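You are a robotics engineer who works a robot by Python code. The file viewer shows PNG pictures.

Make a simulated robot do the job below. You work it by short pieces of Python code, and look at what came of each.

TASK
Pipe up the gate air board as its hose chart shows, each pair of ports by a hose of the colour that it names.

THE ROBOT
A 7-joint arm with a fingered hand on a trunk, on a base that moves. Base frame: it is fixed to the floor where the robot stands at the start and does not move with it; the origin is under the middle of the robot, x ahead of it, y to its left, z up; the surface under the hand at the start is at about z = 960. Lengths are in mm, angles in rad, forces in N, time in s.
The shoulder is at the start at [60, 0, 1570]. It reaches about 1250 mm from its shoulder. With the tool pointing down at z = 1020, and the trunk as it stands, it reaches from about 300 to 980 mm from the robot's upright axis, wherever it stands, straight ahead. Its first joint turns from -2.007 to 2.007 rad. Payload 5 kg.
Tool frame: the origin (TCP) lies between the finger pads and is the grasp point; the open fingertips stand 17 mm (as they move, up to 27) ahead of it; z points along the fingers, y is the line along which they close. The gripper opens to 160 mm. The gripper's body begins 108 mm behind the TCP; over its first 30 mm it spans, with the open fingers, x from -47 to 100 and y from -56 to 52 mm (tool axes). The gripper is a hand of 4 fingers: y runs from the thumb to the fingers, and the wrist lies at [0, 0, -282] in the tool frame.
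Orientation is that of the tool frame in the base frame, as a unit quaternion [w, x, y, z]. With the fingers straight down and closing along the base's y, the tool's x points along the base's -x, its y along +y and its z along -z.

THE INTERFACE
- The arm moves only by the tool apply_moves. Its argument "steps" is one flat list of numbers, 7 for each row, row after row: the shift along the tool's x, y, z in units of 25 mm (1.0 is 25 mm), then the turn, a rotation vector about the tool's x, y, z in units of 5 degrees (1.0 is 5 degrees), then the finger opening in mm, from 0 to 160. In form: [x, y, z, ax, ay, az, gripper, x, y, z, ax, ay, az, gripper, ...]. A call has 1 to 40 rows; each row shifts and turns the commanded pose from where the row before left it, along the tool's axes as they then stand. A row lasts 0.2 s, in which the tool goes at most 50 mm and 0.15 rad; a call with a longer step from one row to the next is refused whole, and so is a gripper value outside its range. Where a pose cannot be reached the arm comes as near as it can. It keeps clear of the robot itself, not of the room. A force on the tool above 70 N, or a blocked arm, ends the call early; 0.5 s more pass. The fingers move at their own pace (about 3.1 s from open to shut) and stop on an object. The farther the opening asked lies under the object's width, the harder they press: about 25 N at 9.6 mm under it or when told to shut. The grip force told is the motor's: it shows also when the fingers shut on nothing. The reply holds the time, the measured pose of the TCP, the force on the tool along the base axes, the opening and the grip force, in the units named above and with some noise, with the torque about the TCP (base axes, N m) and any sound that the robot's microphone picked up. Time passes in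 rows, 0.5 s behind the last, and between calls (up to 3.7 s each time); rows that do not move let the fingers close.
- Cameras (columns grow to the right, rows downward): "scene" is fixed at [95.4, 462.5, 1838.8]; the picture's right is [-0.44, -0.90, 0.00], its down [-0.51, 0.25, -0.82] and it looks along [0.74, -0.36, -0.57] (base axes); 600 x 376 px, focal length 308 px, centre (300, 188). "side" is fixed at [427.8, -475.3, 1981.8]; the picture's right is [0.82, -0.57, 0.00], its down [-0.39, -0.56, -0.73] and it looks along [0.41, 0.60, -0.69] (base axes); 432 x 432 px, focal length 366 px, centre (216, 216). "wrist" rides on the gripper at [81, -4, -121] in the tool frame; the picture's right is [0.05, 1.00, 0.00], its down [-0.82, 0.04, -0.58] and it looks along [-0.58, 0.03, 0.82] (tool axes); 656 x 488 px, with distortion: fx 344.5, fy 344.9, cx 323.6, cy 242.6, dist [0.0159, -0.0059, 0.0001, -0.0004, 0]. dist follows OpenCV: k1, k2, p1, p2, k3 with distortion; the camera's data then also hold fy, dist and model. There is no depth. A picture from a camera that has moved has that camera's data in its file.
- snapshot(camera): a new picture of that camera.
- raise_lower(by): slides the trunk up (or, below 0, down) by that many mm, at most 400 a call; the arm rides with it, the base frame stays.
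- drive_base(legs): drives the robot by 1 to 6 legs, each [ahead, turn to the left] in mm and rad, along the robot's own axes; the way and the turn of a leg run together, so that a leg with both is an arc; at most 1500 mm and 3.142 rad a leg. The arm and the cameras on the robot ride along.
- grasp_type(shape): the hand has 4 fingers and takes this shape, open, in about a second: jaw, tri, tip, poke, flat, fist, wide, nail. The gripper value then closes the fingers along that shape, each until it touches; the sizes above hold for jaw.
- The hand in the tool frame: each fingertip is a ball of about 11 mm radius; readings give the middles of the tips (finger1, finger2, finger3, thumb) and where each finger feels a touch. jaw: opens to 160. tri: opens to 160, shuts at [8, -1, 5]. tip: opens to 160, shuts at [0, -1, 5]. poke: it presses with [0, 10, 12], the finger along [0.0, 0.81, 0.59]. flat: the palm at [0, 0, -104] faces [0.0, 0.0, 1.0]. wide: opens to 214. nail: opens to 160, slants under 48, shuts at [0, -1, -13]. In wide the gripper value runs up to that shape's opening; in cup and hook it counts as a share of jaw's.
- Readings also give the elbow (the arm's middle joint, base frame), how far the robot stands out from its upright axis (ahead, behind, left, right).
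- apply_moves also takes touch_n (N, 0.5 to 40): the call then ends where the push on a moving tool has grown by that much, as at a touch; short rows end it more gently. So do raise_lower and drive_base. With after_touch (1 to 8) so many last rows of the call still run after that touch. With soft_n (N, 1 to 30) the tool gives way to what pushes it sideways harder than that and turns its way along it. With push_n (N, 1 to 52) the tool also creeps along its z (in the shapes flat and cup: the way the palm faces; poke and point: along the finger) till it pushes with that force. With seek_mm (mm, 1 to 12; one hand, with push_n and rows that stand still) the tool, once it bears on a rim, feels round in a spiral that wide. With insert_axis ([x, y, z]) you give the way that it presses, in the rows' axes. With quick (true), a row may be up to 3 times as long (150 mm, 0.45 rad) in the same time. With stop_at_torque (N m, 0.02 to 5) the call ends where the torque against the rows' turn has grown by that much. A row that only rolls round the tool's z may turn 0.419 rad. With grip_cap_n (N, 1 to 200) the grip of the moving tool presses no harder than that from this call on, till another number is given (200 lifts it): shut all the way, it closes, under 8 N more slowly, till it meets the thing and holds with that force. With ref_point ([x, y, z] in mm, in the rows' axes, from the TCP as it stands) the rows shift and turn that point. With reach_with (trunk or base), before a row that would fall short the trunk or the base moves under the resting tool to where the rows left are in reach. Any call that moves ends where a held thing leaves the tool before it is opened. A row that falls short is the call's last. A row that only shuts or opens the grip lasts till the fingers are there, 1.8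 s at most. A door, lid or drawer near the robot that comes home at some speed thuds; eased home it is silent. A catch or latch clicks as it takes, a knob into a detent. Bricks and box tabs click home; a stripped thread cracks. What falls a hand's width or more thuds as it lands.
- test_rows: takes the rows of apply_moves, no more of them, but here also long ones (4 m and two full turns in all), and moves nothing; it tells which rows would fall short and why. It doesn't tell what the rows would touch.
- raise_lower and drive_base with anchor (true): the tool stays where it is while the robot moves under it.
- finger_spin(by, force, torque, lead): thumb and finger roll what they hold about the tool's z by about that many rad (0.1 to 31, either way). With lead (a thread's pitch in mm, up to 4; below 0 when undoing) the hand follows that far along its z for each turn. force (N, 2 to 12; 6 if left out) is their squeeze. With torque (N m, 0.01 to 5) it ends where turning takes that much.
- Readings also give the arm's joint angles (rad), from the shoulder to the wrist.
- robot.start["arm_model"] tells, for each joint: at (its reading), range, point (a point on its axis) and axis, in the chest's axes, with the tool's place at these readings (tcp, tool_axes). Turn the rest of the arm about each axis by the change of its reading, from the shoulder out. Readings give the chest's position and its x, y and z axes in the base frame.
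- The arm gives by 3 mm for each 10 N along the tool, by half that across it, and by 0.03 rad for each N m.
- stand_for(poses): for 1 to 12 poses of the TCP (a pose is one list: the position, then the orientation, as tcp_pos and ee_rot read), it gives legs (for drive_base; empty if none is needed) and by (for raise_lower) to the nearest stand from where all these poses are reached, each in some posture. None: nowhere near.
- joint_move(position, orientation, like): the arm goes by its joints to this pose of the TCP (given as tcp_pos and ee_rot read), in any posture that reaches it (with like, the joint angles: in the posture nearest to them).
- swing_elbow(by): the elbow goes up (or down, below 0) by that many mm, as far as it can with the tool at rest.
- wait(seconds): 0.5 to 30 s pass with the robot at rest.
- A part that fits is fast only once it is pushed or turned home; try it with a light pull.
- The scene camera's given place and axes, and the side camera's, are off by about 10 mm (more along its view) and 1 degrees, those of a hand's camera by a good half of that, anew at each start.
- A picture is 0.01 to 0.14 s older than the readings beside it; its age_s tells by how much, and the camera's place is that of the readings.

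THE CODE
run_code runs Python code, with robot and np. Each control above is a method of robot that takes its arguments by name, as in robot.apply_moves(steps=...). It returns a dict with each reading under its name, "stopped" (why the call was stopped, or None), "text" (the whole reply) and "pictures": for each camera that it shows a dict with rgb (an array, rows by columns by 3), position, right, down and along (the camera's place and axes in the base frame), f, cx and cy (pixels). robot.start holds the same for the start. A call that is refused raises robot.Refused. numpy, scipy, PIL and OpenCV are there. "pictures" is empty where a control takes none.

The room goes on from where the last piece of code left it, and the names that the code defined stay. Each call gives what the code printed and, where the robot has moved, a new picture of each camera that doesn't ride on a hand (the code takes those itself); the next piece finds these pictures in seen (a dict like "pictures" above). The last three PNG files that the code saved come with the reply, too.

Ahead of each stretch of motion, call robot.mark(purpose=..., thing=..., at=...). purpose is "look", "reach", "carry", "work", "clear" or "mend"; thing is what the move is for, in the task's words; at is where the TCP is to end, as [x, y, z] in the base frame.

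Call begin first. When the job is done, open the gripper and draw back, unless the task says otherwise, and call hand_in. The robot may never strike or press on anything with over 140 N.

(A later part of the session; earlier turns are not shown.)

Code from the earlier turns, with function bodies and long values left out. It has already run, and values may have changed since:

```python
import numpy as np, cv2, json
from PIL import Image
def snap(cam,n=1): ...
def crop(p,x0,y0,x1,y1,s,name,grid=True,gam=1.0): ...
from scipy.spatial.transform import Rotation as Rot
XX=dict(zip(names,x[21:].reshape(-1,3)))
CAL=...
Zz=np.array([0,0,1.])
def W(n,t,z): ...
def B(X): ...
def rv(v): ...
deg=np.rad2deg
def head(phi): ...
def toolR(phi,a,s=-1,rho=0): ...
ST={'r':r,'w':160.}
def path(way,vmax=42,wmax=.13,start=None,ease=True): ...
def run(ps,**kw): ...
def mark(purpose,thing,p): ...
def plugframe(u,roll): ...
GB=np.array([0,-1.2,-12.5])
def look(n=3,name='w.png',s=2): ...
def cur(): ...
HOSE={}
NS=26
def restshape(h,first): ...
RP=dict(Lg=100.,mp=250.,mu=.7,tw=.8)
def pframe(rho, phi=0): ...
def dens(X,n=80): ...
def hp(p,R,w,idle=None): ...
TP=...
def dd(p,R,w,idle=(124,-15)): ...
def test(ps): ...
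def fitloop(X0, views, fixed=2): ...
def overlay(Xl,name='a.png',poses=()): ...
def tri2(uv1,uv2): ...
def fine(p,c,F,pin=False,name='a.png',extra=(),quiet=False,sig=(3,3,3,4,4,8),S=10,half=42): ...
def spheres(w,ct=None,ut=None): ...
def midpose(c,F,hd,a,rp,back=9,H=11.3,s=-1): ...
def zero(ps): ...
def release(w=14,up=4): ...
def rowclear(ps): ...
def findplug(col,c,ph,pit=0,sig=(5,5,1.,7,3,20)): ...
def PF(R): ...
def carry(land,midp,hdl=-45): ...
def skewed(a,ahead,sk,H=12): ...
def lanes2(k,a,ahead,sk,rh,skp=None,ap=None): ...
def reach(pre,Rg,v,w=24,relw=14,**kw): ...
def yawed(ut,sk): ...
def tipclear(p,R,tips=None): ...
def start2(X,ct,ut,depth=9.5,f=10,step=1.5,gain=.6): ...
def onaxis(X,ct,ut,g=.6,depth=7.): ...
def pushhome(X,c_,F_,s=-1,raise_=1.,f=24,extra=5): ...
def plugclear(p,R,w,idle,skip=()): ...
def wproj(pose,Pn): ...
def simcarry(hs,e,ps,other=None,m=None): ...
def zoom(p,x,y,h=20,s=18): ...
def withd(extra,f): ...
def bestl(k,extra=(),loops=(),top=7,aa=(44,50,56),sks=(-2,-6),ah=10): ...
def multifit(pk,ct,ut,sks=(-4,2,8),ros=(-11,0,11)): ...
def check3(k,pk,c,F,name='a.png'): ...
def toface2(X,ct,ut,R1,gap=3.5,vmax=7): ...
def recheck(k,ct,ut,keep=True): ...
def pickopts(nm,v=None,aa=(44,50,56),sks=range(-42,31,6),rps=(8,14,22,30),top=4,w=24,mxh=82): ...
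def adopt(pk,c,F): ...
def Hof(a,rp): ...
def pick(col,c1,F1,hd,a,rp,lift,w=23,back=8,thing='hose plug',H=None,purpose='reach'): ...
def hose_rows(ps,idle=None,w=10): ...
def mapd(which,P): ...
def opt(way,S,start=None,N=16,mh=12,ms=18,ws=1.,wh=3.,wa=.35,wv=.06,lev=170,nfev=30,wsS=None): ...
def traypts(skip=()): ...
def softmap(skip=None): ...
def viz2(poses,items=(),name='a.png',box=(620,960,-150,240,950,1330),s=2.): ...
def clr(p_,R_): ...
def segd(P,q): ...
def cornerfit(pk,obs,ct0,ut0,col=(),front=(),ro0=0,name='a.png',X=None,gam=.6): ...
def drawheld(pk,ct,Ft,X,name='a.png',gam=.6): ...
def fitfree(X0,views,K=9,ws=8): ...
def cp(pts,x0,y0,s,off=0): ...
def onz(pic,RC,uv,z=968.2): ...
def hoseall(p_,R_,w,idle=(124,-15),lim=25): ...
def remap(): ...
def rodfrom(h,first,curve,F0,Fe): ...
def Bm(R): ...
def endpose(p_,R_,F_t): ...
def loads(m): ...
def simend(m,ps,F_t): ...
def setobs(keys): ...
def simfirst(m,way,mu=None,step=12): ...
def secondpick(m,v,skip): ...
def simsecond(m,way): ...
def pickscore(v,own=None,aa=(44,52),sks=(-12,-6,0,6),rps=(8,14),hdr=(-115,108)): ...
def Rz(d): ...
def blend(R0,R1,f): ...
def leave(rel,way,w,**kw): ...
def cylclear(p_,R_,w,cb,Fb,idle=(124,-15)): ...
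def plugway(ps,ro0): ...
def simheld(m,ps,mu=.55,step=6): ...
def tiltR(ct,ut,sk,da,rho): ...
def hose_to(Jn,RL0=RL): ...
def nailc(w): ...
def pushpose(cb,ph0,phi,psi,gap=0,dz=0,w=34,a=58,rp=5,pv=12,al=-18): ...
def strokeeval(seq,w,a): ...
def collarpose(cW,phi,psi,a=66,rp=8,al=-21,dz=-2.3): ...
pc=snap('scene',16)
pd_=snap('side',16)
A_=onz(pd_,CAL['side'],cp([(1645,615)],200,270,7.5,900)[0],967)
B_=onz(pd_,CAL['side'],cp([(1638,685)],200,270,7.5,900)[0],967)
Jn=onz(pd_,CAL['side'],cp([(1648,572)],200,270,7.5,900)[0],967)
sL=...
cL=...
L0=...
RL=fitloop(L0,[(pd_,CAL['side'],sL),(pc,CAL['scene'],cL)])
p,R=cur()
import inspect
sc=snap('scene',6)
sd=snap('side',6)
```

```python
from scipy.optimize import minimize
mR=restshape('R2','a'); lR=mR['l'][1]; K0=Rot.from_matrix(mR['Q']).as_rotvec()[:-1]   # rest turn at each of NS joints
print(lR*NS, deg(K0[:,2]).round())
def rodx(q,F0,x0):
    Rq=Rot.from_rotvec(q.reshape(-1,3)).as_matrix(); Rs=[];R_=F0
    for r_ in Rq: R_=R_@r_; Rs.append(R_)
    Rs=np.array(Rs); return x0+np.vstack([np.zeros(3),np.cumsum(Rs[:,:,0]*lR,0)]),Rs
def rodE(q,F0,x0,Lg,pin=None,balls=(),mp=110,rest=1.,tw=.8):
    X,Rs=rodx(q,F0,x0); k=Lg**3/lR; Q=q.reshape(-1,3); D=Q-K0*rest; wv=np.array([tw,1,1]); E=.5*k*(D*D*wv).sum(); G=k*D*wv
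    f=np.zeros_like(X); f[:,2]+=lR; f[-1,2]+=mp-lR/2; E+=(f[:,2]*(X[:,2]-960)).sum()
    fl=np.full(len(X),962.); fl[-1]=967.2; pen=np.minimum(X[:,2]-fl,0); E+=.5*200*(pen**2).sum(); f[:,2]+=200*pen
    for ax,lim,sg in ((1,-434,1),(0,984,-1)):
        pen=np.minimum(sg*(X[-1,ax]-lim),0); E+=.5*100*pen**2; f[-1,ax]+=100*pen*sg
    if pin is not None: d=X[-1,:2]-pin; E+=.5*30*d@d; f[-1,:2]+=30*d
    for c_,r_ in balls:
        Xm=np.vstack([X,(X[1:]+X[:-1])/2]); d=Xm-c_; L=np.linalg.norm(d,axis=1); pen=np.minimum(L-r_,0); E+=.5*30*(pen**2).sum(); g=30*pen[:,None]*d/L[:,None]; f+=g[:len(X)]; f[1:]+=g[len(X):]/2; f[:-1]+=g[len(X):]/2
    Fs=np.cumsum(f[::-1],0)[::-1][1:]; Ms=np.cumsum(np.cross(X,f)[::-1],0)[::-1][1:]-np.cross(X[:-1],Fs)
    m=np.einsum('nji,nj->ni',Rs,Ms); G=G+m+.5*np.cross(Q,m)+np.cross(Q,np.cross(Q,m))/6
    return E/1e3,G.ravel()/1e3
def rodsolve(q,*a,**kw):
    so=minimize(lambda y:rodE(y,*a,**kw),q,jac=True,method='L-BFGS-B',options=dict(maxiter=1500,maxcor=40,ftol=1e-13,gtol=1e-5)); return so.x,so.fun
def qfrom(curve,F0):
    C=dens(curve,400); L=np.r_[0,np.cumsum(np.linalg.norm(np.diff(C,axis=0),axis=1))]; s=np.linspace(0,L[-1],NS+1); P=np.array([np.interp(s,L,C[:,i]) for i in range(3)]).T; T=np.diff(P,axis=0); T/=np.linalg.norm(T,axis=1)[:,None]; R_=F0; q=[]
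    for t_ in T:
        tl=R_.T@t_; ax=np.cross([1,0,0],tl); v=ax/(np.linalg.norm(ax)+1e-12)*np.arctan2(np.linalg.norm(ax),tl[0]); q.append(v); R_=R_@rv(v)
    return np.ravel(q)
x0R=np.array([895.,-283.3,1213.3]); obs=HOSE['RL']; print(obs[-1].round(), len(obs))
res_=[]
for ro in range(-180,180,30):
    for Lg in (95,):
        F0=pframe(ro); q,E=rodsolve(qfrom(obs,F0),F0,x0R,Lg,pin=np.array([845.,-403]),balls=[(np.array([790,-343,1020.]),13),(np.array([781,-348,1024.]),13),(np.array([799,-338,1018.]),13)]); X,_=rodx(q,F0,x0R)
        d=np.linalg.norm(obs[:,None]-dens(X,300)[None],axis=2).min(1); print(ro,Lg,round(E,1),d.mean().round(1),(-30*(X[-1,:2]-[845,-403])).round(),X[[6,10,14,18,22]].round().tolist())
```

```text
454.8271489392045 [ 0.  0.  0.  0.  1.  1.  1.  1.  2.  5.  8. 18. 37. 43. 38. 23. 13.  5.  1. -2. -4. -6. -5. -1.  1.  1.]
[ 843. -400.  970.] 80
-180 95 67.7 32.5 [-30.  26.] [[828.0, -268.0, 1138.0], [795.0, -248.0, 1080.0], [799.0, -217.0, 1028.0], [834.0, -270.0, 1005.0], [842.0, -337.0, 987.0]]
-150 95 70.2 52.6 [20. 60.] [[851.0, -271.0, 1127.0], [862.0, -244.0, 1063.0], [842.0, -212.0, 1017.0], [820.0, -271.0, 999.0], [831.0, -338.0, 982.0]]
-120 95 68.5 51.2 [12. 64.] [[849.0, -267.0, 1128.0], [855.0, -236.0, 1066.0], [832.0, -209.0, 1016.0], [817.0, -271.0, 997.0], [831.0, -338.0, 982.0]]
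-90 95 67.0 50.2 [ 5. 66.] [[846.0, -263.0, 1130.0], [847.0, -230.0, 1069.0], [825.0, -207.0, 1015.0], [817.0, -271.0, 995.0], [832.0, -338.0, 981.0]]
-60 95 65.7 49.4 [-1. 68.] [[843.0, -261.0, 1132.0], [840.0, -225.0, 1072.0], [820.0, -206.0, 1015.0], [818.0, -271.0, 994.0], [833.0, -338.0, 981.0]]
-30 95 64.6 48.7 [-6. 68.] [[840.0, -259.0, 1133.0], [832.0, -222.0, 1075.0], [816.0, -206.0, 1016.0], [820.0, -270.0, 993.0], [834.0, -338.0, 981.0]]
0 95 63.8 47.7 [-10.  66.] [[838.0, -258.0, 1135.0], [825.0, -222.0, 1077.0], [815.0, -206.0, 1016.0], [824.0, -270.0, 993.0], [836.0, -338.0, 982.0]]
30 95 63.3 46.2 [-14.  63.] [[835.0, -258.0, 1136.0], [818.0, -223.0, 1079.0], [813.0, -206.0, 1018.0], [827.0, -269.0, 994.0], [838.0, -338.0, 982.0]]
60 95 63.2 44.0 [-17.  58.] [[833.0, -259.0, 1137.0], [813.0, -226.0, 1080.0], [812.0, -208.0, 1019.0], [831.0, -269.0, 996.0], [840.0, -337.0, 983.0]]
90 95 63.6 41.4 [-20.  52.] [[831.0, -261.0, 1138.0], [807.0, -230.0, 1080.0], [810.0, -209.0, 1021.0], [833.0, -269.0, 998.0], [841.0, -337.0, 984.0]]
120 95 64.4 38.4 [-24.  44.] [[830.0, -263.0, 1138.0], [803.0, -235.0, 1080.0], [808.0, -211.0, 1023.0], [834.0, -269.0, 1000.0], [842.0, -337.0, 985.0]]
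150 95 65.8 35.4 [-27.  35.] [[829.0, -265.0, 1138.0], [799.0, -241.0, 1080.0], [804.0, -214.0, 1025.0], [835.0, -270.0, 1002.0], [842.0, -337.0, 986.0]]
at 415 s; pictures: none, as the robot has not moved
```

```python
import time
print([k for k in ST.keys()]); print(ST.get('LOG',None))
for ro in (0,90,180,-90):
    F0=pframe(ro); q0,E=rodsolve(qfrom(obs,F0),F0,x0R,95,pin=np.array([845.,-403]))
    q,E=rodsolve(q0,F0,x0R,95); X,_=rodx(q,F0,x0R); print('roll',ro,'free end',X[-1].round(),round(E,1))
    q=q0
    for pin in [(845,-403),(800,-400),(750,-400),(700,-400),(650,-400),(650,-350),(700,-350),(750,-350),(800,-350),(850,-350),(900,-350),(900,-400)]:
        q,E=rodsolve(q,F0,x0R,95,pin=np.array(pin,float)); X,Rs=rodx(q,F0,x0R); e=Rs[-1][:,0]
        print('  ',pin,round(E,1),'push',(30*(X[-1,:2]-pin)).round(),'hd',round(deg(np.arctan2(e[1],e[0]))),'pit',round(deg(np.arcsin(e[2]))),X[13].round())
```

```text
['r', 'w', 'pose', 'score', 'Ft']
None
roll 0 free end [ 923. -434.  966.] 61.8
   (845, -403) 63.8 push [ 10. -66.] hd -82 pit -9 [ 816. -199. 1032.]
   (800, -400) 64.0 push [-11. -66.] hd -104 pit -8 [ 840. -197. 1028.]
   (750, -400) 63.2 push [-17. -40.] hd -124 pit -7 [ 856. -217. 1019.]
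   (700, -400) 62.9 push [ 9. -5.] hd -139 pit -8 [ 849. -244. 1013.]
   (650, -400) 64.6 push [63. 29.] hd -149 pit -11 [ 825. -268. 1013.]
   (650, -350) 63.9 push [34.  0.] hd -160 pit -9 [ 845. -255. 1012.]
   (700, -350) 63.8 push [-26. -28.] hd -153 pit -7 [ 875. -232. 1016.]
   (750, -350) 66.1 push [-56. -69.] hd -138 pit -6 [ 886. -198. 1028.]
   (800, -350) 68.6 push [ -32. -113.] hd -109 pit -9 [ 856. -163. 1047.]
   (850, -350) 68.5 push [  34. -111.] hd -70 pit -14 [ 796. -168. 1060.]
   (900, -350) 65.9 push [ 62. -67.] hd -41 pit -15 [ 765. -209. 1052.]
   (900, -400) 62.9 push [ 24. -44.] hd -58 pit -10 [ 795. -221. 1030.]
roll 90 free end [ 984. -353.  966.] 60.8
   (845, -403) 63.6 push [ 20. -52.] hd -87 pit -12 [ 803. -205. 1036.]
   (800, -400) 64.3 push [  6. -52.] hd -107 pit -11 [ 822. -200. 1034.]
   (750, -400) 64.6 push [  7. -29.] hd -126 pit -10 [ 833. -214. 1026.]
   (700, -400) 65.4 push [33.  2.] hd -139 pit -10 [ 826. -235. 1021.]
   (650, -400) 68.3 push [85. 33.] hd -148 pit -12 [ 803. -254. 1023.]
   (650, -350) 67.6 push [58. -1.] hd -160 pit -11 [ 824. -236. 1023.]
   (700, -350) 66.2 push [  2. -28.] hd -152 pit -10 [ 851. -216. 1025.]
   (750, -350) 67.0 push [-28. -64.] hd -139 pit -11 [ 859. -189. 1036.]
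   (800, -350) 68.2 push [ -13. -100.] hd -115 pit -14 [ 834. -165. 1053.]
   (850, -350) 67.5 push [ 41. -99.] hd -79 pit -17 [ 783. -175. 1063.]
   (900, -350) 64.6 push [ 67. -58.] hd -49 pit -15 [ 758. -217. 1055.]
   (900, -400) 62.2 push [ 30. -32.] hd -63 pit -11 [ 787. -228. 1033.]
roll 180 free end [ 899. -118.  966.] 61.8
   (845, -403) 67.7 push [ 30. -26.] hd -88 pit -14 [ 787. -219. 1040.]
   (800, -400) 69.0 push [ 25. -29.] hd -107 pit -14 [ 799. -210. 1040.]
   (750, -400) 70.3 push [ 31. -12.] hd -125 pit -13 [ 805. -217. 1036.]
   (700, -400) 72.4 push [57. 13.] hd -137 pit -12 [ 797. -231. 1034.]
   (650, -400) 76.3 push [103.  37.] hd -147 pit -12 [ 774. -247. 1040.]
   (650, -350) 75.4 push [79.  2.] hd -157 pit -12 [ 794. -222. 1039.]
   (700, -350) 72.7 push [ 31. -23.] hd -149 pit -13 [ 819. -206. 1039.]
   (750, -350) 72.0 push [  4. -53.] hd -136 pit -15 [ 825. -187. 1047.]
   (800, -350) 71.7 push [ 13. -78.] hd -113 pit -19 [ 805. -176. 1059.]
   (850, -350) 70.2 push [ 49. -73.] hd -82 pit -21 [ 769. -194. 1064.]
   (900, -350) 67.3 push [ 63. -38.] hd -53 pit -17 [ 754. -232. 1054.]
   (900, -400) 66.0 push [30. -8.] hd -66 pit -13 [ 780. -242. 1035.]
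roll -90 free end [ 652. -283.  966.] 63.4
   (845, -403) 67.0 push [ -5. -66.] hd -77 pit -9 [ 836. -202. 1028.]
   (800, -400) 66.5 push [-27. -64.] hd -99 pit -7 [ 861. -206. 1024.]
   (750, -400) 64.8 push [-33. -36.] hd -121 pit -6 [ 875. -231. 1015.]
   (700, -400) 63.7 push [-8. -1.] hd -138 pit -7 [ 866. -262. 1008.]
   (650, -400) 64.5 push [48. 32.] hd -148 pit -10 [ 840. -288. 1009.]
   (650, -350) 63.6 push [19.  9.] hd -160 pit -8 [ 857. -279. 1008.]
   (700, -350) 64.3 push [-43. -18.] hd -151 pit -5 [ 891. -256. 1011.]
   (750, -350) 67.4 push [-75. -60.] hd -134 pit -4 [ 906. -219. 1023.]
   (800, -350) 70.8 push [ -50. -105.] hd -103 pit -9 [ 881. -177. 1040.]
   (850, -350) 71.7 push [  14. -108.] hd -64 pit -16 [ 821. -170. 1052.]
   (900, -350) 70.0 push [ 43. -70.] hd -36 pit -16 [ 785. -203. 1047.]
   (900, -400) 67.0 push [  9. -47.] hd -53 pit -10 [ 813. -219. 1027.]
at 415 s; pictures: none, as the robot has not moved
```

```python
p,R=cur(); print(B(p).round(1), B(np.array(ST['r']['fingertips'])).round())
pe=p+head(-160)*30+Zz*0
ps=path([(pe,R,18)],vmax=8)
print(test(ps)); mark('mend','red hose (let it off the spare finger)',pe); r=run(ps)
pk=look(4,'w.png'); sc=snap('scene',6); sd=snap('side',6)
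crop(sc,250,150,430,300,6,'sc.png'); crop(sd,190,230,360,400,6,'sd.png')
```

```text
[ 664.1 -376.1  991.6] [[ 59. 113. -16.]
 [  5.  20. -12.]
 [  0. 126. -13.]
 [ -5. -22. -14.]]
5 rows [(-1, 'f3', 'RL', 0), (28, 'f1', 'tray', 0), (44, 'th', 'rimF', 4), (45, 'th', 'rimR', 3), (69, 'body', 'LR', 0)] 
  every row is in reach
fingertips at the last pose, as now bent (base frame): [[781.0, -118.0, 999.0], [721.0, -208.0, 1004.0], [814.0, -162.0, 1024.0], [689.0, -236.0, 1003.0]]
True
t 416.3 stop None ntz [ 636.  -387.1  991.4] F [-0.9  0.5  0.2] M [-0.02, -0.01, 0.01] w 18.3 gf 0.2 q [-0.161, 0.922, -0.499, 2.009, -0.836, -0.162, 0.066]
    fingertips: [[30.2, 123.8, -15.5], [0.2, 20.3, -11.9], [-29.7, 122.1, -13.2], [0.1, -22.2, -14.1]] | joints allow a turn about the tool's z of: [6.109, -4.014]
at 417 s; pictures: scene, side, w.png, sc.png, sd.png
```

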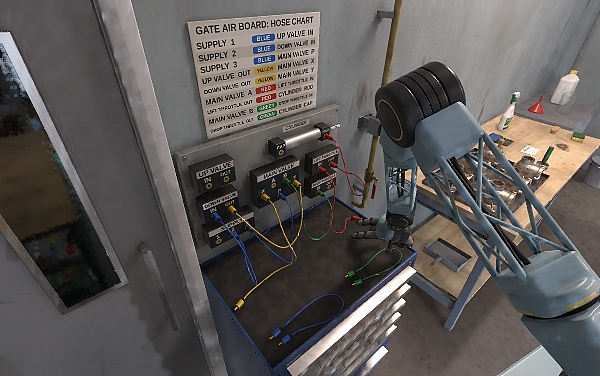

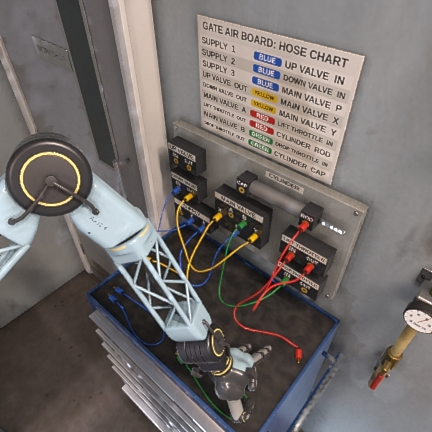

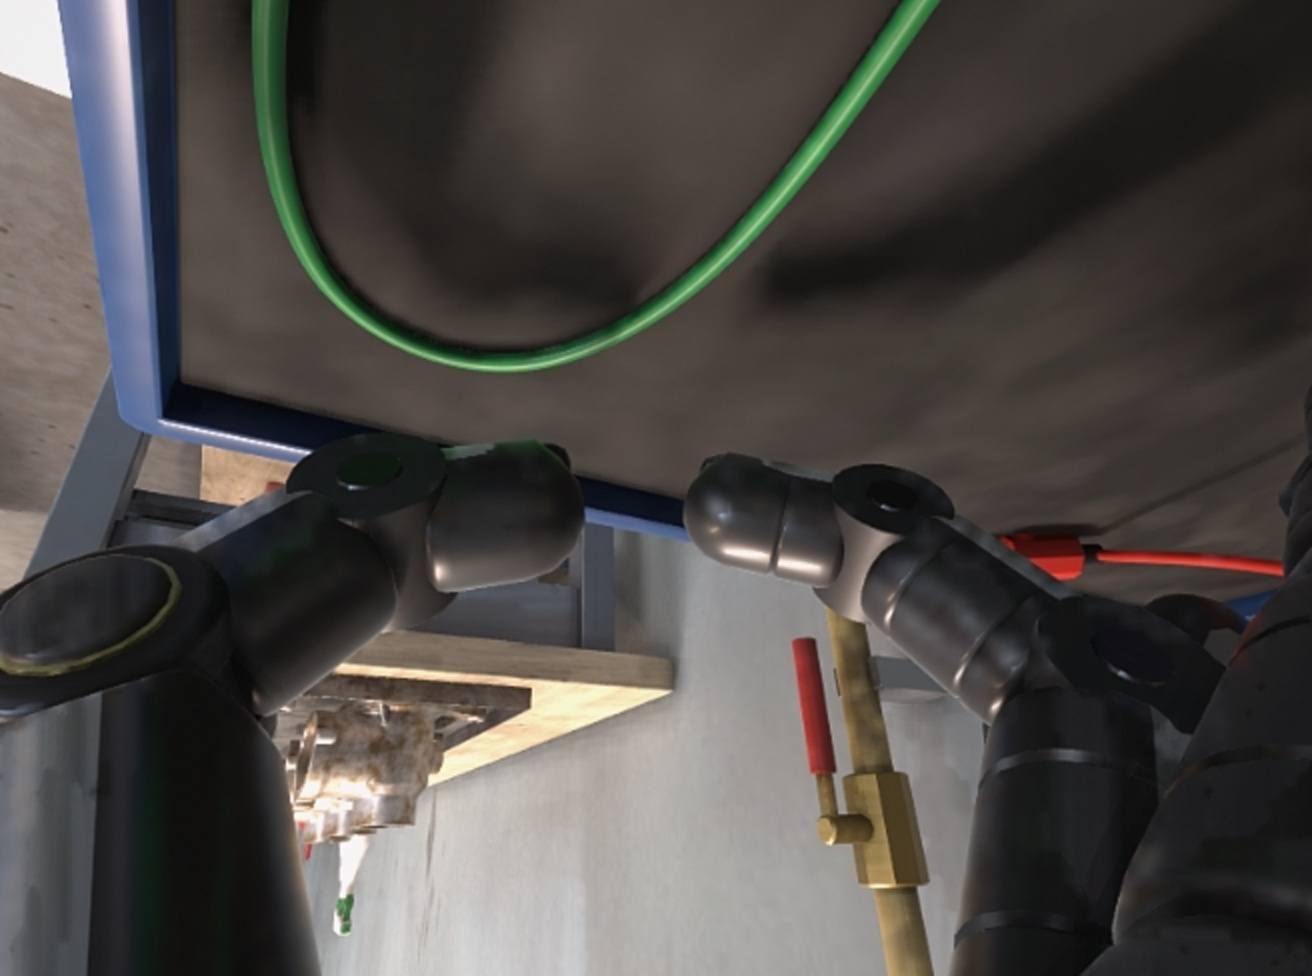

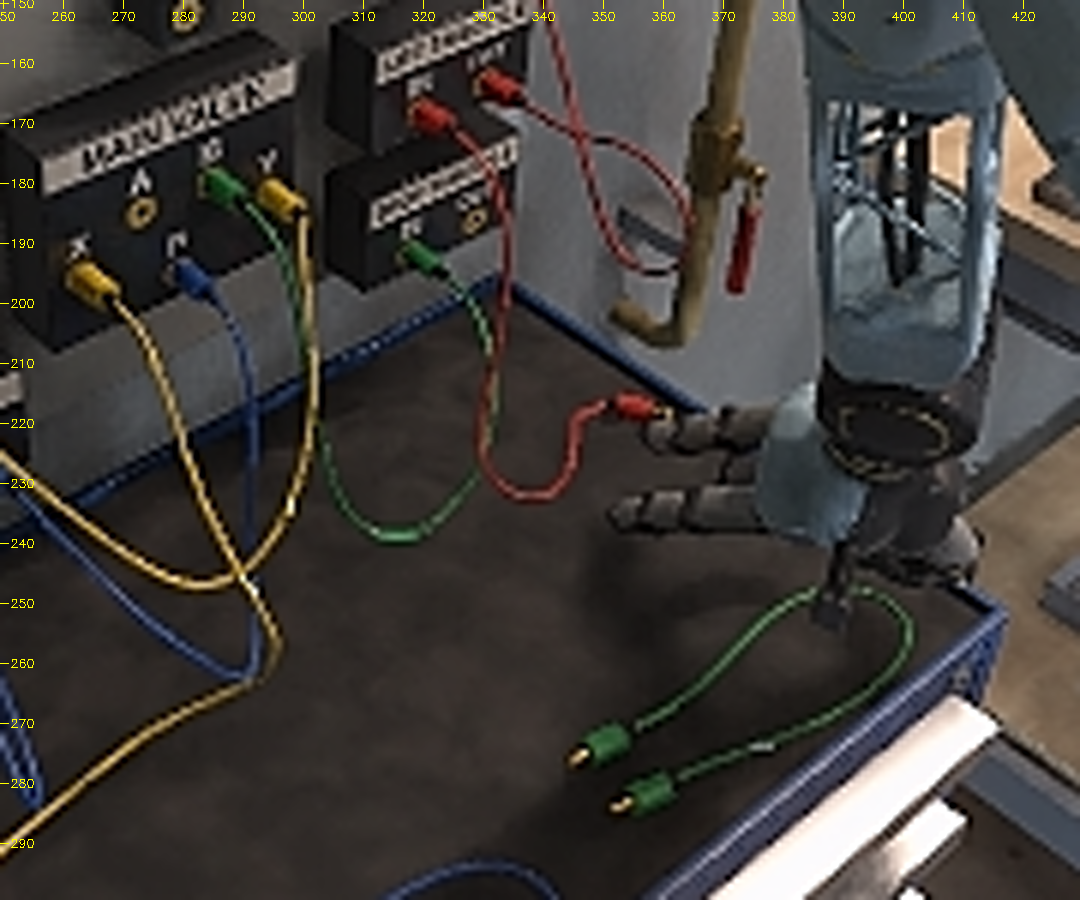

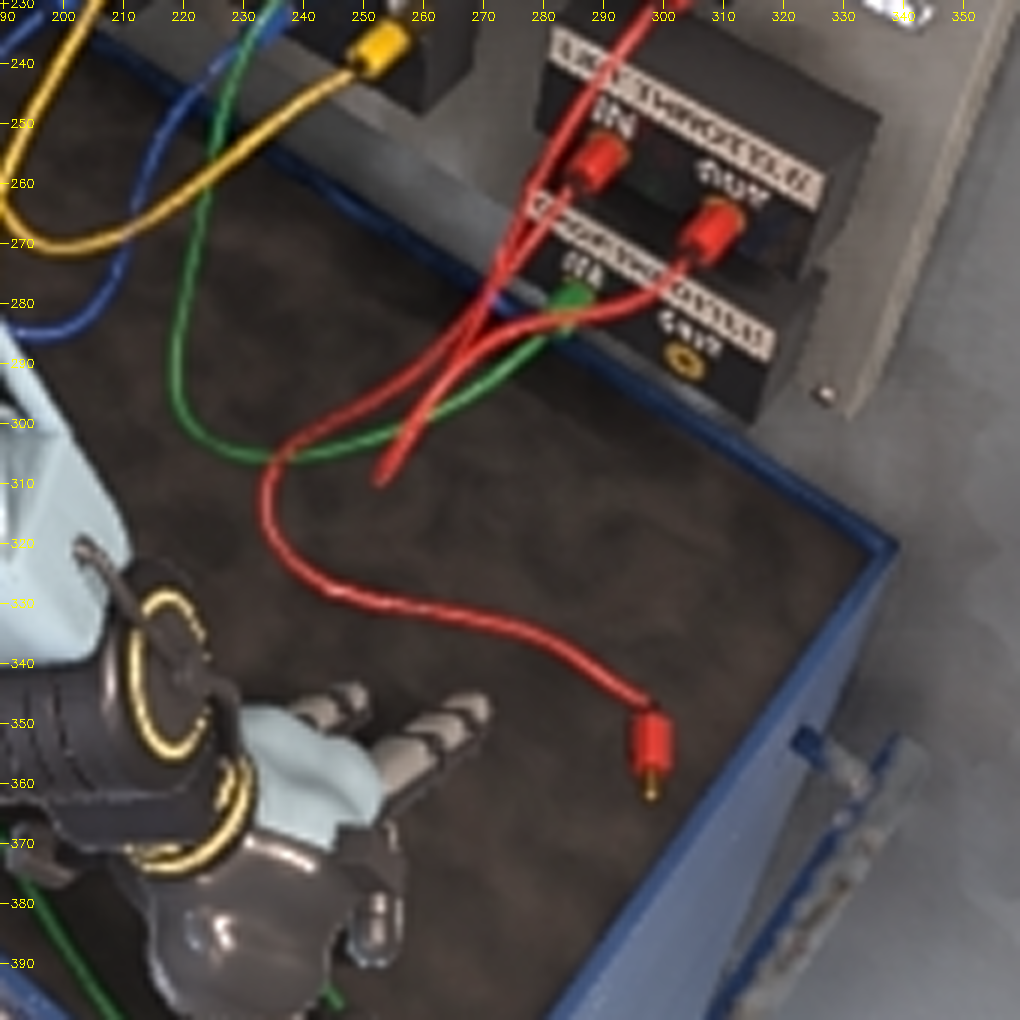

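```python
pc=sc; pd_=sd
o1=cp([(455,125),(480,150),(498,185),(505,240),(503,300),(495,360),(486,420),(485,460),(503,488),(535,497),(563,485),(574,450),(578,420),(595,408)],250,150,6,0)
o2=cp([(565,200),(520,265),(470,325),(400,385),(330,420),(285,450),(268,490),(275,535),(310,580),(370,600),(450,612),(530,630),(590,665),(640,700)],190,230,6,0)
RLn=fitfree(HOSE['RL'],[(sc,CAL['scene'],o1,.5),(sd,CAL['side'],o2,.5)],K=10,ws=14)
print(RLn[::4].round(), np.linalg.norm(np.diff(RLn,axis=0),axis=1).sum())
for uv in [(651,712),(652,745),(652,775),(651,797)]: print(onz(sd,CAL['side'],cp([uv],190,230,6,0)[0],967.5).round(1))
for uv in [(610,405),(635,406),(668,412)]: print(onz(sc,CAL['scene'],cp([uv],250,150,6,0)[0],967.5).round(1))
overlay([RLn])
```

```text
res 0.29
[[ 895. -283. 1213.]
 [ 870. -286. 1209.]
 [ 850. -283. 1190.]
 [ 835. -275. 1163.]
 [ 821. -262. 1135.]
 [ 807. -245. 1108.]
 [ 794. -225. 1082.]
 [ 780. -214. 1060.]
 [ 766. -219. 1042.]
 [ 757. -238. 1032.]
 [ 758. -265. 1026.]
 [ 777. -295. 1021.]
 [ 799. -323. 1014.]
 [ 817. -347. 1000.]
 [ 831. -372.  982.]] 460.0579993304762
[ 836.2 -404.3  967.5]
[ 822.2 -413.5  967.5]
[ 809.5 -421.4  967.5]
[ 800.  -426.7  967.5]
[ 833.8 -399.6  967.5]
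[ 821.8 -412.7  967.5]
[ 802.6 -426.1  967.5]
at 417 s; pictures: a.png
```

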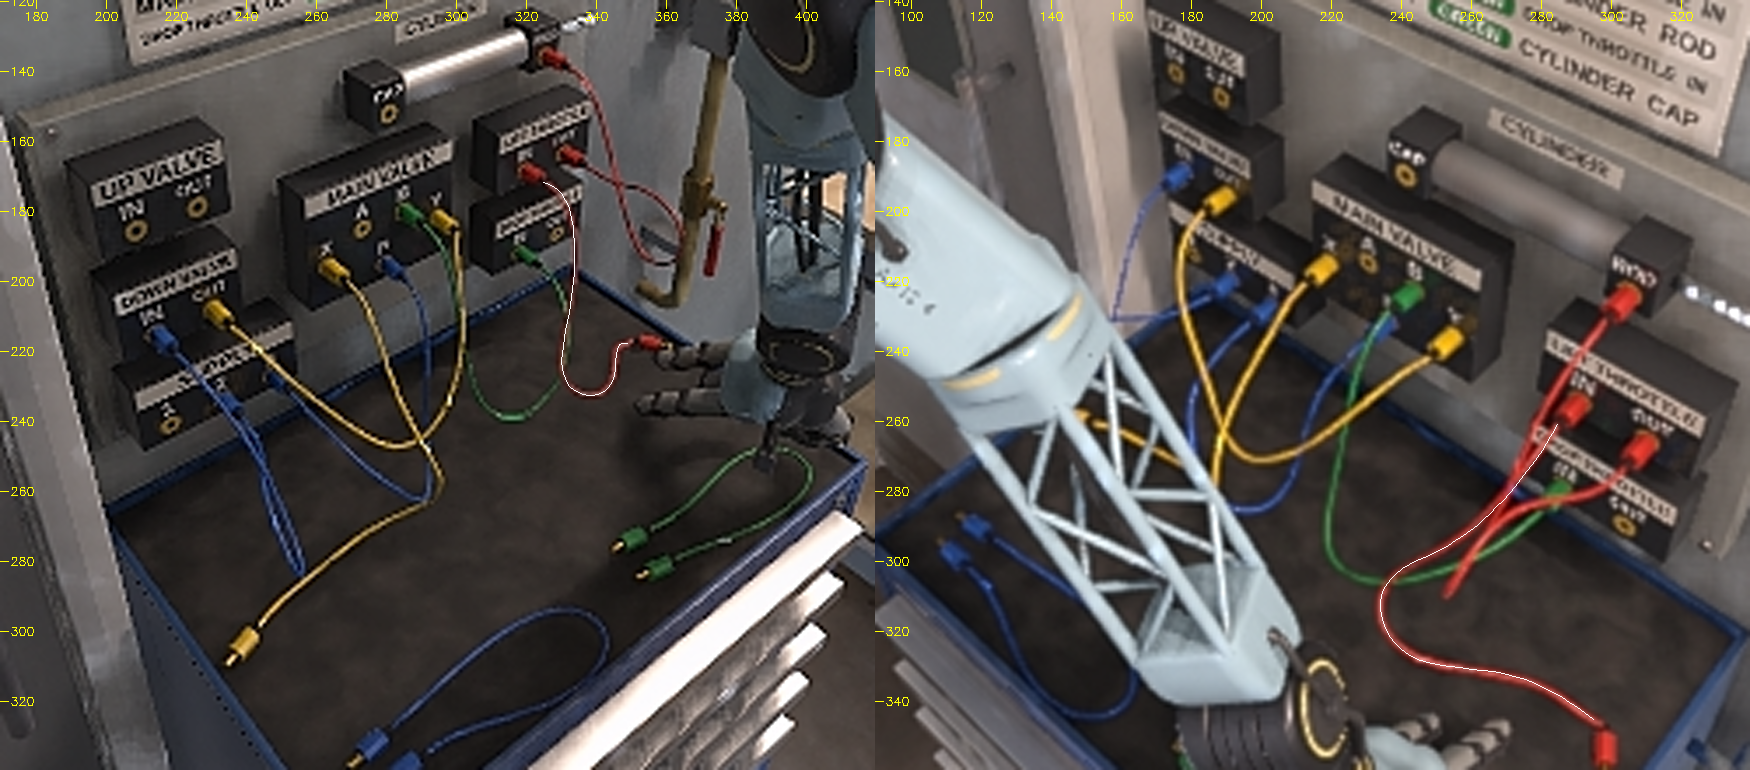

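```python
HOSE['RL']=RLn; TP['R2b']=(823,-412.5,-148); softmap('R2b')
print(GB)
def PFh(ph): return plugframe(ph,0) if False else None
Fh=lambda ph: np.c_[head(ph),np.cross(Zz,head(ph)),Zz]
cP=W(823,-412.5,967.2)
for hd in (-148,-140,-130):
  for a in (84,90,95):
    for rp in (0,4):
        pg,Rg=midpose(cP,Fh(-148),hd,a,rp,back=5,H=Hof(a,rp)); P,r_,nm=hp(pg,Rg,20,(124,-15))
        print(hd,a,rp,B(pg).round(),'nail z',(P[nm=='nails'][:,2]-1).min().round(1),dd(pg,Rg,20))
```

```text
[  0.   -1.2 -12.5]
-148 84 0 [ 826. -411.  968.] nail z 965.4 ([(-6, 'cam', 'DROP'), (5, 'f2', 'rimR')], [(4, 'wrist', 'LR'), (6, 'th', 'RL')])
-148 84 4 [ 827. -411.  968.] nail z 964.5 ([(-2, 'cam', 'DROP'), (6, 'f2', 'rimR')], [(-8, 'wrist', 'LR'), (4, 'th', 'RL')])
-148 90 0 [ 827. -410.  968.] nail z 966.2 ([(5, 'cam', 'DROP'), (5, 'f2', 'rimR')], [(7, 'th', 'RL'), (22, 'wrist', 'LR')])
-148 90 4 [ 828. -411.  968.] nail z 965.3 ([(6, 'f2', 'rimR'), (9, 'cam', 'DROP')], [(8, 'th', 'RL'), (10, 'wrist', 'LR')])
-148 95 0 [ 828. -409.  968.] nail z 965.6 ([(5, 'f2', 'rimR'), (14, 'cam', 'DROP')], [(8, 'th', 'RL'), (38, 'wrist', 'LR')])
-148 95 4 [ 829. -410.  968.] nail z 964.6 ([(6, 'f2', 'rimR'), (19, 'cam', 'DROP')], [(9, 'th', 'RL'), (27, 'wrist', 'LR')])
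-140 84 0 [ 826. -410.  968.] nail z 965.4 ([(4, 'cam', 'DROP'), (6, 'f2', 'rimR')], [(1, 'wrist', 'LR'), (13, 'th', 'RL')])
-140 84 4 [ 827. -411.  968.] nail z 964.5 ([(7, 'f2', 'rimR'), (9, 'cam', 'DROP')], [(-10, 'wrist', 'LR'), (12, 'th', 'RL')])
-140 90 0 [ 827. -409.  968.] nail z 966.2 ([(6, 'f2', 'rimR'), (13, 'cam', 'DROP')], [(13, 'th', 'RL'), (22, 'wrist', 'LR')])
-140 90 4 [ 828. -410.  968.] nail z 965.3 ([(7, 'f2', 'rimR'), (19, 'cam', 'DROP')], [(12, 'nails', 'RL'), (12, 'wrist', 'LR')])
-140 95 0 [ 828. -409.  968.] nail z 965.6 ([(5, 'f2', 'rimR'), (22, 'cam', 'DROP')], [(12, 'nails', 'RL'), (40, 'wrist', 'LR')])
-140 95 4 [ 828. -409.  968.] nail z 964.6 ([(7, 'f2', 'rimR'), (28, 'cam', 'DROP')], [(11, 'nails', 'RL'), (30, 'wrist', 'LR')])
-130 84 0 [ 826. -410.  968.] nail z 965.4 ([(8, 'f1', 'rimR'), (11, 'wrist', 'plugLO')], [(-2, 'wrist', 'LR'), (16, 'th', 'RL')])
-130 84 4 [ 826. -410.  968.] nail z 964.5 ([(10, 'f2', 'rimR'), (13, 'cam', 'plugTI')], [(-10, 'wrist', 'LR'), (16, 'th', 'RL')])
-130 90 0 [ 826. -409.  968.] nail z 966.2 ([(8, 'f2', 'rimR'), (17, 'f1', 'tray')], [(16, 'nails', 'RL'), (21, 'wrist', 'LR')])
-130 90 4 [ 827. -409.  968.] nail z 965.3 ([(9, 'f2', 'rimR'), (24, 'cam', 'plugTI')], [(14, 'wrist', 'LR'), (15, 'nails', 'RL')])
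-130 95 0 [ 827. -408.  968.] nail z 965.6 ([(7, 'f2', 'rimR'), (19, 'f1', 'tray')], [(15, 'nails', 'RL'), (40, 'cam', 'BT')])
-130 95 4 [ 828. -409.  968.] nail z 964.6 ([(9, 'f2', 'rimR'), (26, 'f1', 'tray')], [(15, 'nails', 'RL'), (34, 'wrist', 'LR')])
at 417 s; pictures: none, as the robot has not moved
```

```python
RL0=np.vstack([RLn,[838,-402,968.]]); sL=np.r_[0,np.cumsum(np.linalg.norm(np.diff(RL0,axis=0),axis=1))]; wt=np.clip((sL-150)/(sL[-1]-150),0,1)[:,None]**1.5
out=[]
for jn,jt in [(838,-392),(820,-392),(800,-392),(780,-392),(760,-392),(740,-390),(720,-388)]:
  HOSE['RL']=RL0+wt*np.array([jn-838,jt+402,0])
  for hd in (-25,-35,-45,-55,-65,-75):
    for a in (50,54):
      for rp in (6,12):
        c=W(jn,jt,967.2)+head(hd)*19.5
        pg,Rg=midpose(c,Fh(hd),hd,a,rp,back=8,H=Hof(a,rp)); P,r_,nm=hp(pg,Rg,20,(124,-15)); hard,_=dd(pg,Rg,20)
        o={k:(lambda d:(round(float(d.min())),str(nm[d.argmin()])))((np.linalg.norm(P[:,None]-(L if k!='RL' else L[:-8])[None],axis=2)-r_[:,None]).min(1)-2) for k,L in HOSE.items() if k in('RL','LR','BT')}
        out.append((min(v[0] for v in o.values()),jn,jt,hd,a,rp,hard[0],o,round(B(c+head(hd)*27)[1])))
HOSE['RL']=RLn
for o in sorted(out,key=lambda x:-x[0])[:30]: print(o)
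```

```text
(11, 740, -390, -75, 54, 12, (17, 'f1', 'tray'), {'LR': (18, 'wrist'), 'BT': (67, 'body'), 'RL': (11, 'f1')}, -435)
(10, 760, -392, -65, 54, 12, (10, 'th', 'rimR'), {'LR': (12, 'wrist'), 'BT': (67, 'body'), 'RL': (10, 'f1')}, -434)
(7, 780, -392, -55, 54, 12, (4, 'th', 'rimR'), {'LR': (7, 'wrist'), 'BT': (67, 'body'), 'RL': (8, 'f1')}, -430)
(7, 780, -392, -65, 50, 12, (10, 'th', 'rimR'), {'LR': (8, 'wrist'), 'BT': (50, 'body'), 'RL': (7, 'f1')}, -434)
(7, 720, -388, -75, 54, 12, (17, 'f1', 'tray'), {'LR': (35, 'wrist'), 'BT': (82, 'body'), 'RL': (7, 'f1')}, -433)
(6, 740, -390, -65, 54, 12, (12, 'th', 'rimR'), {'LR': (30, 'wrist'), 'BT': (79, 'f1'), 'RL': (6, 'f1')}, -432)
(6, 720, -388, -75, 54, 6, (4, 'f1', 'tray'), {'LR': (20, 'wrist'), 'BT': (73, 'body'), 'RL': (6, 'f1')}, -433)
(5, 820, -392, -35, 54, 12, (-4, 'th', 'rimR'), {'LR': (6, 'wrist'), 'BT': (64, 'f3'), 'RL': (5, 'f1')}, -419)
(5, 760, -392, -75, 50, 12, (15, 'f1', 'tray'), {'LR': (14, 'wrist'), 'BT': (50, 'body'), 'RL': (5, 'cam')}, -437)
(5, 740, -390, -75, 50, 6, (2, 'f1', 'tray'), {'LR': (18, 'wrist'), 'BT': (56, 'body'), 'RL': (5, 'f1')}, -435)
(5, 740, -390, -75, 50, 12, (15, 'f1', 'tray'), {'LR': (29, 'wrist'), 'BT': (64, 'body'), 'RL': (5, 'f1')}, -435)
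(4, 800, -392, -45, 54, 12, (-1, 'th', 'rimR'), {'LR': (4, 'wrist'), 'BT': (68, 'f1'), 'RL': (7, 'f1')}, -425)
(4, 760, -392, -55, 54, 12, (4, 'th', 'rimR'), {'LR': (25, 'wrist'), 'BT': (75, 'f1'), 'RL': (4, 'f1')}, -430)
(4, 760, -392, -65, 50, 12, (10, 'th', 'rimR'), {'LR': (23, 'wrist'), 'BT': (64, 'body'), 'RL': (4, 'f1')}, -434)
(4, 740, -390, -65, 54, 6, (4, 'f1', 'tray'), {'LR': (15, 'wrist'), 'BT': (71, 'body'), 'RL': (4, 'f1')}, -432)
(3, 838, -392, -25, 54, 12, (-5, 'th', 'rimR'), {'LR': (18, 'wrist'), 'BT': (59, 'f3'), 'RL': (3, 'f1')}, -412)
(3, 760, -392, -65, 50, 6, (2, 'f1', 'tray'), {'LR': (11, 'wrist'), 'BT': (56, 'body'), 'RL': (3, 'f1')}, -434)
(3, 740, -390, -75, 54, 6, (4, 'f1', 'tray'), {'LR': (3, 'wrist'), 'BT': (59, 'body'), 'RL': (11, 'f1')}, -435)
(2, 780, -392, -45, 54, 12, (-1, 'th', 'rimR'), {'LR': (22, 'wrist'), 'BT': (71, 'f1'), 'RL': (2, 'f1')}, -425)
(2, 780, -392, -55, 50, 12, (4, 'th', 'rimR'), {'LR': (18, 'wrist'), 'BT': (65, 'body'), 'RL': (2, 'f1')}, -430)
(2, 760, -392, -55, 54, 6, (4, 'f1', 'tray'), {'LR': (9, 'wrist'), 'BT': (72, 'body'), 'RL': (2, 'f1')}, -430)
(2, 720, -388, -65, 54, 12, (14, 'th', 'rimR'), {'LR': (49, 'wrist'), 'BT': (84, 'f1'), 'RL': (2, 'f1')}, -430)
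(2, 720, -388, -75, 50, 12, (15, 'f1', 'tray'), {'LR': (46, 'wrist'), 'BT': (79, 'body'), 'RL': (2, 'f1')}, -433)
(1, 800, -392, -35, 54, 12, (-4, 'th', 'rimR'), {'LR': (22, 'wrist'), 'BT': (65, 'f3'), 'RL': (1, 'f1')}, -419)
(1, 800, -392, -45, 50, 12, (-1, 'th', 'rimR'), {'LR': (14, 'wrist'), 'BT': (67, 'body'), 'RL': (1, 'f1')}, -425)
(1, 800, -392, -55, 50, 12, (4, 'th', 'rimR'), {'LR': (1, 'wrist'), 'BT': (51, 'body'), 'RL': (6, 'f1')}, -430)
(1, 780, -392, -55, 50, 6, (2, 'f1', 'tray'), {'LR': (5, 'wrist'), 'BT': (56, 'body'), 'RL': (1, 'f1')}, -430)
(1, 760, -392, -75, 50, 6, (2, 'f1', 'tray'), {'LR': (5, 'wrist'), 'BT': (43, 'body'), 'RL': (1, 'cam')}, -437)
(1, 760, -392, -75, 54, 12, (17, 'f1', 'tray'), {'LR': (1, 'wrist'), 'BT': (54, 'body'), 'RL': (2, 'cam')}, -437)
(0, 820, -392, -35, 50, 12, (-5, 'th', 'rimR'), {'LR': (13, 'wrist'), 'BT': (63, 'f3'), 'RL': (0, 'f1')}, -419)
at 417 s; pictures: none, as the robot has not moved
```

```python
TP['R2b']=(823,-412.5,-148); softmap('none')
pg,Rg=midpose(cP,Fh(-148),-136,92,3,back=5,H=Hof(92,3)-2)
pre=pg+Zz*26
way=opt([(W(700,-415,1012),toolR(-92,78,-1,6)),(W(780,-415,1008),toolR(-124,88,-1,4)),(pre,Rg)],spheres(20),ms=18,N=9,ws=1.2,wa=.7,wv=.16,nfev=8)
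ps=path([(a_,b_,20) for a_,b_ in way],vmax=34,wmax=.13)
hose_rows(ps,(124,-15),20); test(ps); print([plugclear(p_,R_,20,(124,-15))[0] for p_,R_,_ in ps])
```

```text
opt 1149 -> 738 it 7
[ 638. -389.  991.] hd -56 pit 65 {} (30, 'f1', 'tray')
[ 645. -392.  990.] hd -57 pit 67 {'RL': (24, 'f1')} (34, 'f1', 'tray')
[ 653. -395.  989.] hd -58 pit 69 {'RL': (17, 'f1')} (38, 'nails', 'rimR')
[ 663. -398.  988.] hd -58 pit 71 {'RL': (15, 'f1')} (36, 'nails', 'rimR')
[ 677. -400.  988.] hd -56 pit 73 {'RL': (22, 'f1')} (34, 'nails', 'rimR')
[ 693. -402.  987.] hd -53 pit 76 {} (33, 'nails', 'rimR')
[ 713. -404.  987.] hd -47 pit 78 {'LR': (19, 'wrist')} (30, 'nails', 'rimR')
[ 737. -405.  988.] hd -39 pit 81 {'LR': (17, 'wrist')} (28, 'nails', 'rimR')
[ 763. -407.  989.] hd -31 pit 83 {'LR': (21, 'wrist')} (27, 'nails', 'rimR')
[ 792. -408.  990.] hd -23 pit 84 {} (26, 'nails', 'rimR')
[ 815. -409.  991.] hd -17 pit 86 {} (26, 'nails', 'rimR')
[ 828. -409.  992.] hd -12 pit 86 {'RL': (21, 'nails')} (26, 'cam', 'DROP')
12 rows [(15, 'f1', 'RL', 3), (17, 'wrist', 'LR', 7), (26, 'cam', 'DROP', 11), (26, 'nails', 'rimR', 9), (30, 'f1', 'tray', 0), (37, 'cam', 'plugTI', 10)] 
  every row is in reach
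fingertips at the last pose, as now bent (base frame): [[1022.0, -240.0, 1016.0], [918.0, -211.0, 1006.0], [989.0, -290.0, 1012.0], [882.0, -188.0, 1005.0]]
[(81, 'f3', 'R2b'), (68, 'f3', 'R2b'), (56, 'f3', 'R2b'), (48, 'f3', 'R2b'), (45, 'f3', 'R2b'), (37, 'f1', 'R2b'), (34, 'f1', 'R2b'), (40, 'f2', 'R2b'), (26, 'f2', 'R2b'), (15, 'nails', 'R2b'), (15, 'nails', 'R2b'), (16, 'nails', 'R2b')]
at 417 s; pictures: scene, side
```

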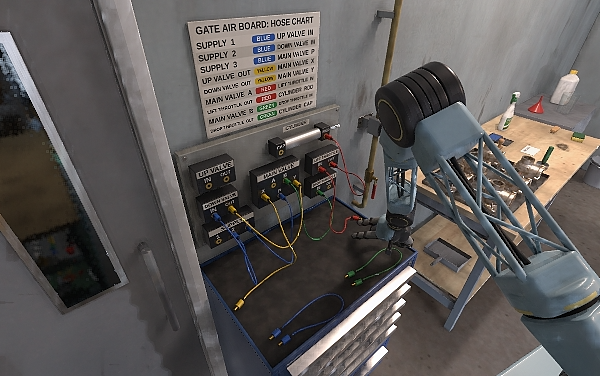

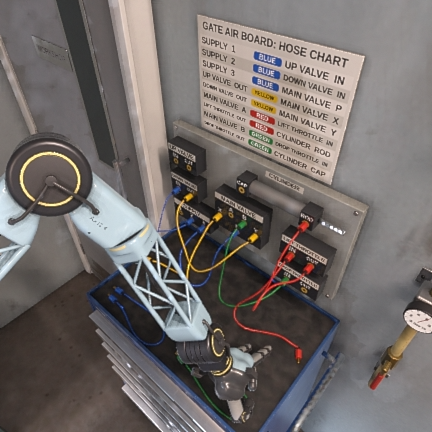

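```python
mark('reach','red hose plug',pg); r=run(ps)
pk=look(4,'w.png')
c1,F1,ph1=findplug('R',W(823,-412.5,967.3),-148); print(B(c1).round(1),ph1)
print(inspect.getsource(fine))
```

```text
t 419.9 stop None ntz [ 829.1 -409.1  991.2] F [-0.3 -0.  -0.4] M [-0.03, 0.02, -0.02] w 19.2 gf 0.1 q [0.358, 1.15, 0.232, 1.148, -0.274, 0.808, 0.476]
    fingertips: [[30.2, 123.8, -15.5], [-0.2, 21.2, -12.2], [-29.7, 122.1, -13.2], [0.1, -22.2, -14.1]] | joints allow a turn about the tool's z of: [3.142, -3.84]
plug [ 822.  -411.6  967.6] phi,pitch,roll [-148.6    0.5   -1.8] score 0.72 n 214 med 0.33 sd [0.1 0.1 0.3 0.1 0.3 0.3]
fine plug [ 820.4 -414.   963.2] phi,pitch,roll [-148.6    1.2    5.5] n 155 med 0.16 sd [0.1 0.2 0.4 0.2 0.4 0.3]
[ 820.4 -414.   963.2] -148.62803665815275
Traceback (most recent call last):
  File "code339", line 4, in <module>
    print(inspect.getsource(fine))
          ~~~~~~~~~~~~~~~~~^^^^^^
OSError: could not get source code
at 420 s; pictures: scene, side, w.png, a.png
```

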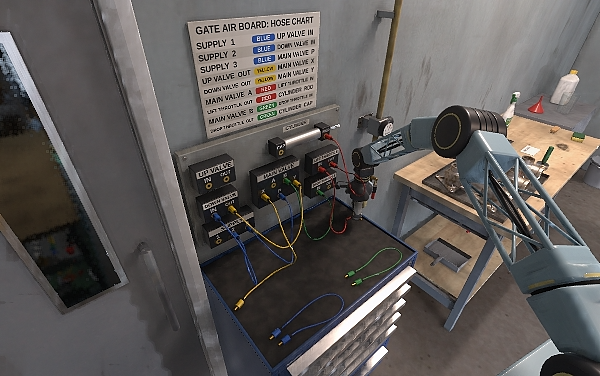

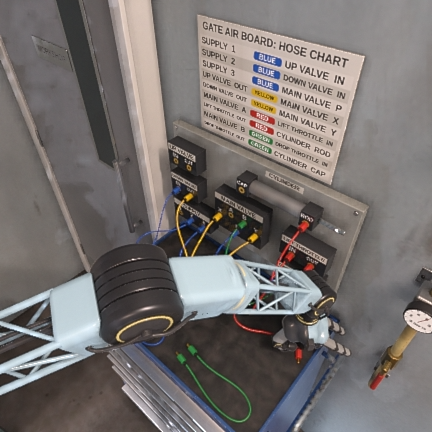

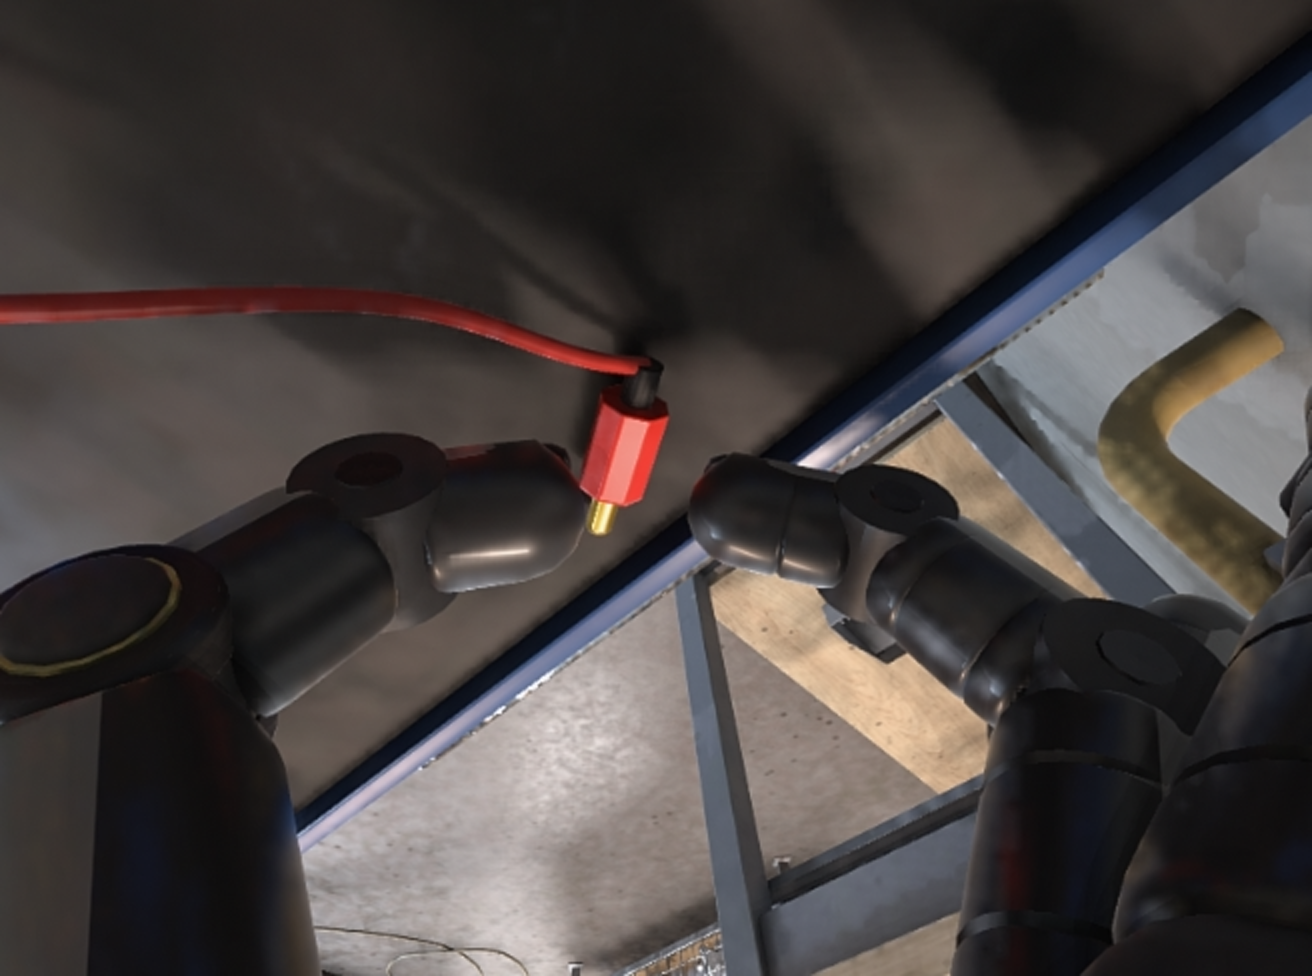

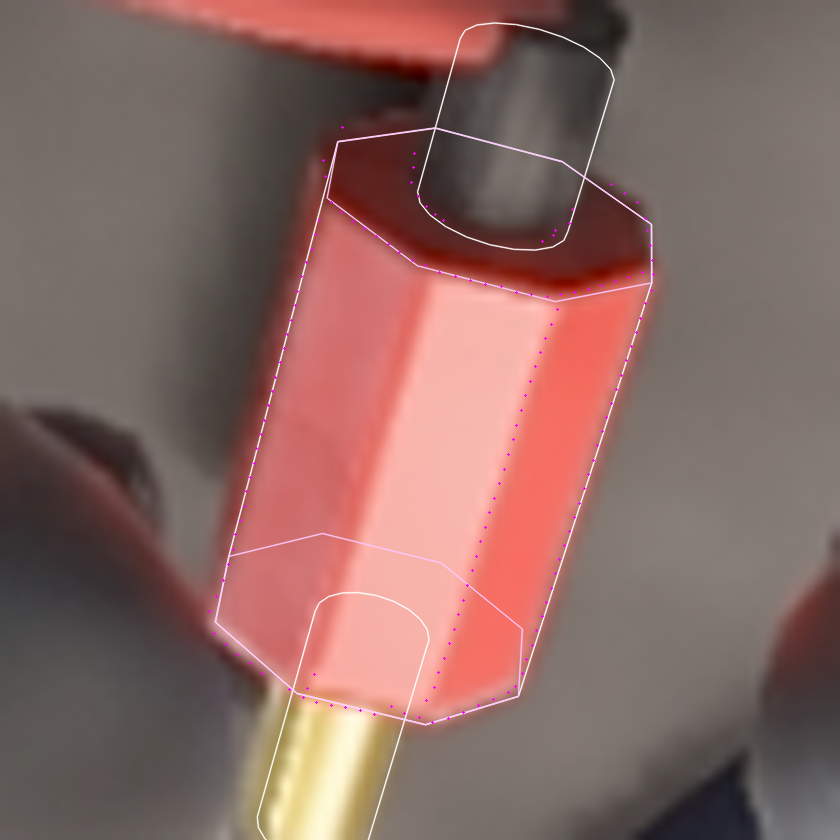

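```python
c1=W(822,-411.6,967.6); F1=Fh(-148.6)
pg,Rg=midpose(c1,F1,-141,92,3,back=3,H=Hof(92,3)-1.8)
print(B(pg).round(1),dd(pg,Rg,20),dd(pg,Rg,10,(124,-15)))
ps=path([(pg+Zz*3,Rg,20)],vmax=6.5,wmax=.05,ease=False)+[(pg+Zz*.8,Rg,20),(pg,Rg,20),(pg,Rg,20),(pg,Rg,2),(pg,Rg,2),(pg+Zz*2.5,Rg,2),(pg+Zz*7,Rg,2)]
mark('reach','red hose plug',pg); r=run(ps,grip_cap_n=12)
pk=look(4,'w.png')
```

```text
[ 825.2 -410.1  966.4] ([(5, 'f2', 'rimR'), (22, 'cam', 'DROP')], [(14, 'nails', 'RL'), (22, 'wrist', 'LR')]) ([(7, 'f2', 'rimR'), (22, 'cam', 'DROP')], [(13, 'nails', 'RL'), (22, 'wrist', 'LR')])
t 422.9 stop None ntz [ 826.8 -411.5  971.9] F [-0.   0.4  0. ] M [-0.03, -0.01, 0.01] w 6.7 gf 12.2 q [0.346, 1.173, 0.202, 1.141, -0.251, 0.789, 0.55]
    fingertips: [[30.0, 106.4, -2.0], [0.5, 14.5, -11.9], [-29.8, 106.2, -1.5], [0.0, -18.2, -14.4]] | touch: [-, [-0.1, 6.1, -1.7], -, [0.2, -9.3, -1.6]] | joints allow a turn about the tool's z of: [2.967, -4.014]
at 423 s; pictures: scene, side, w.png
```

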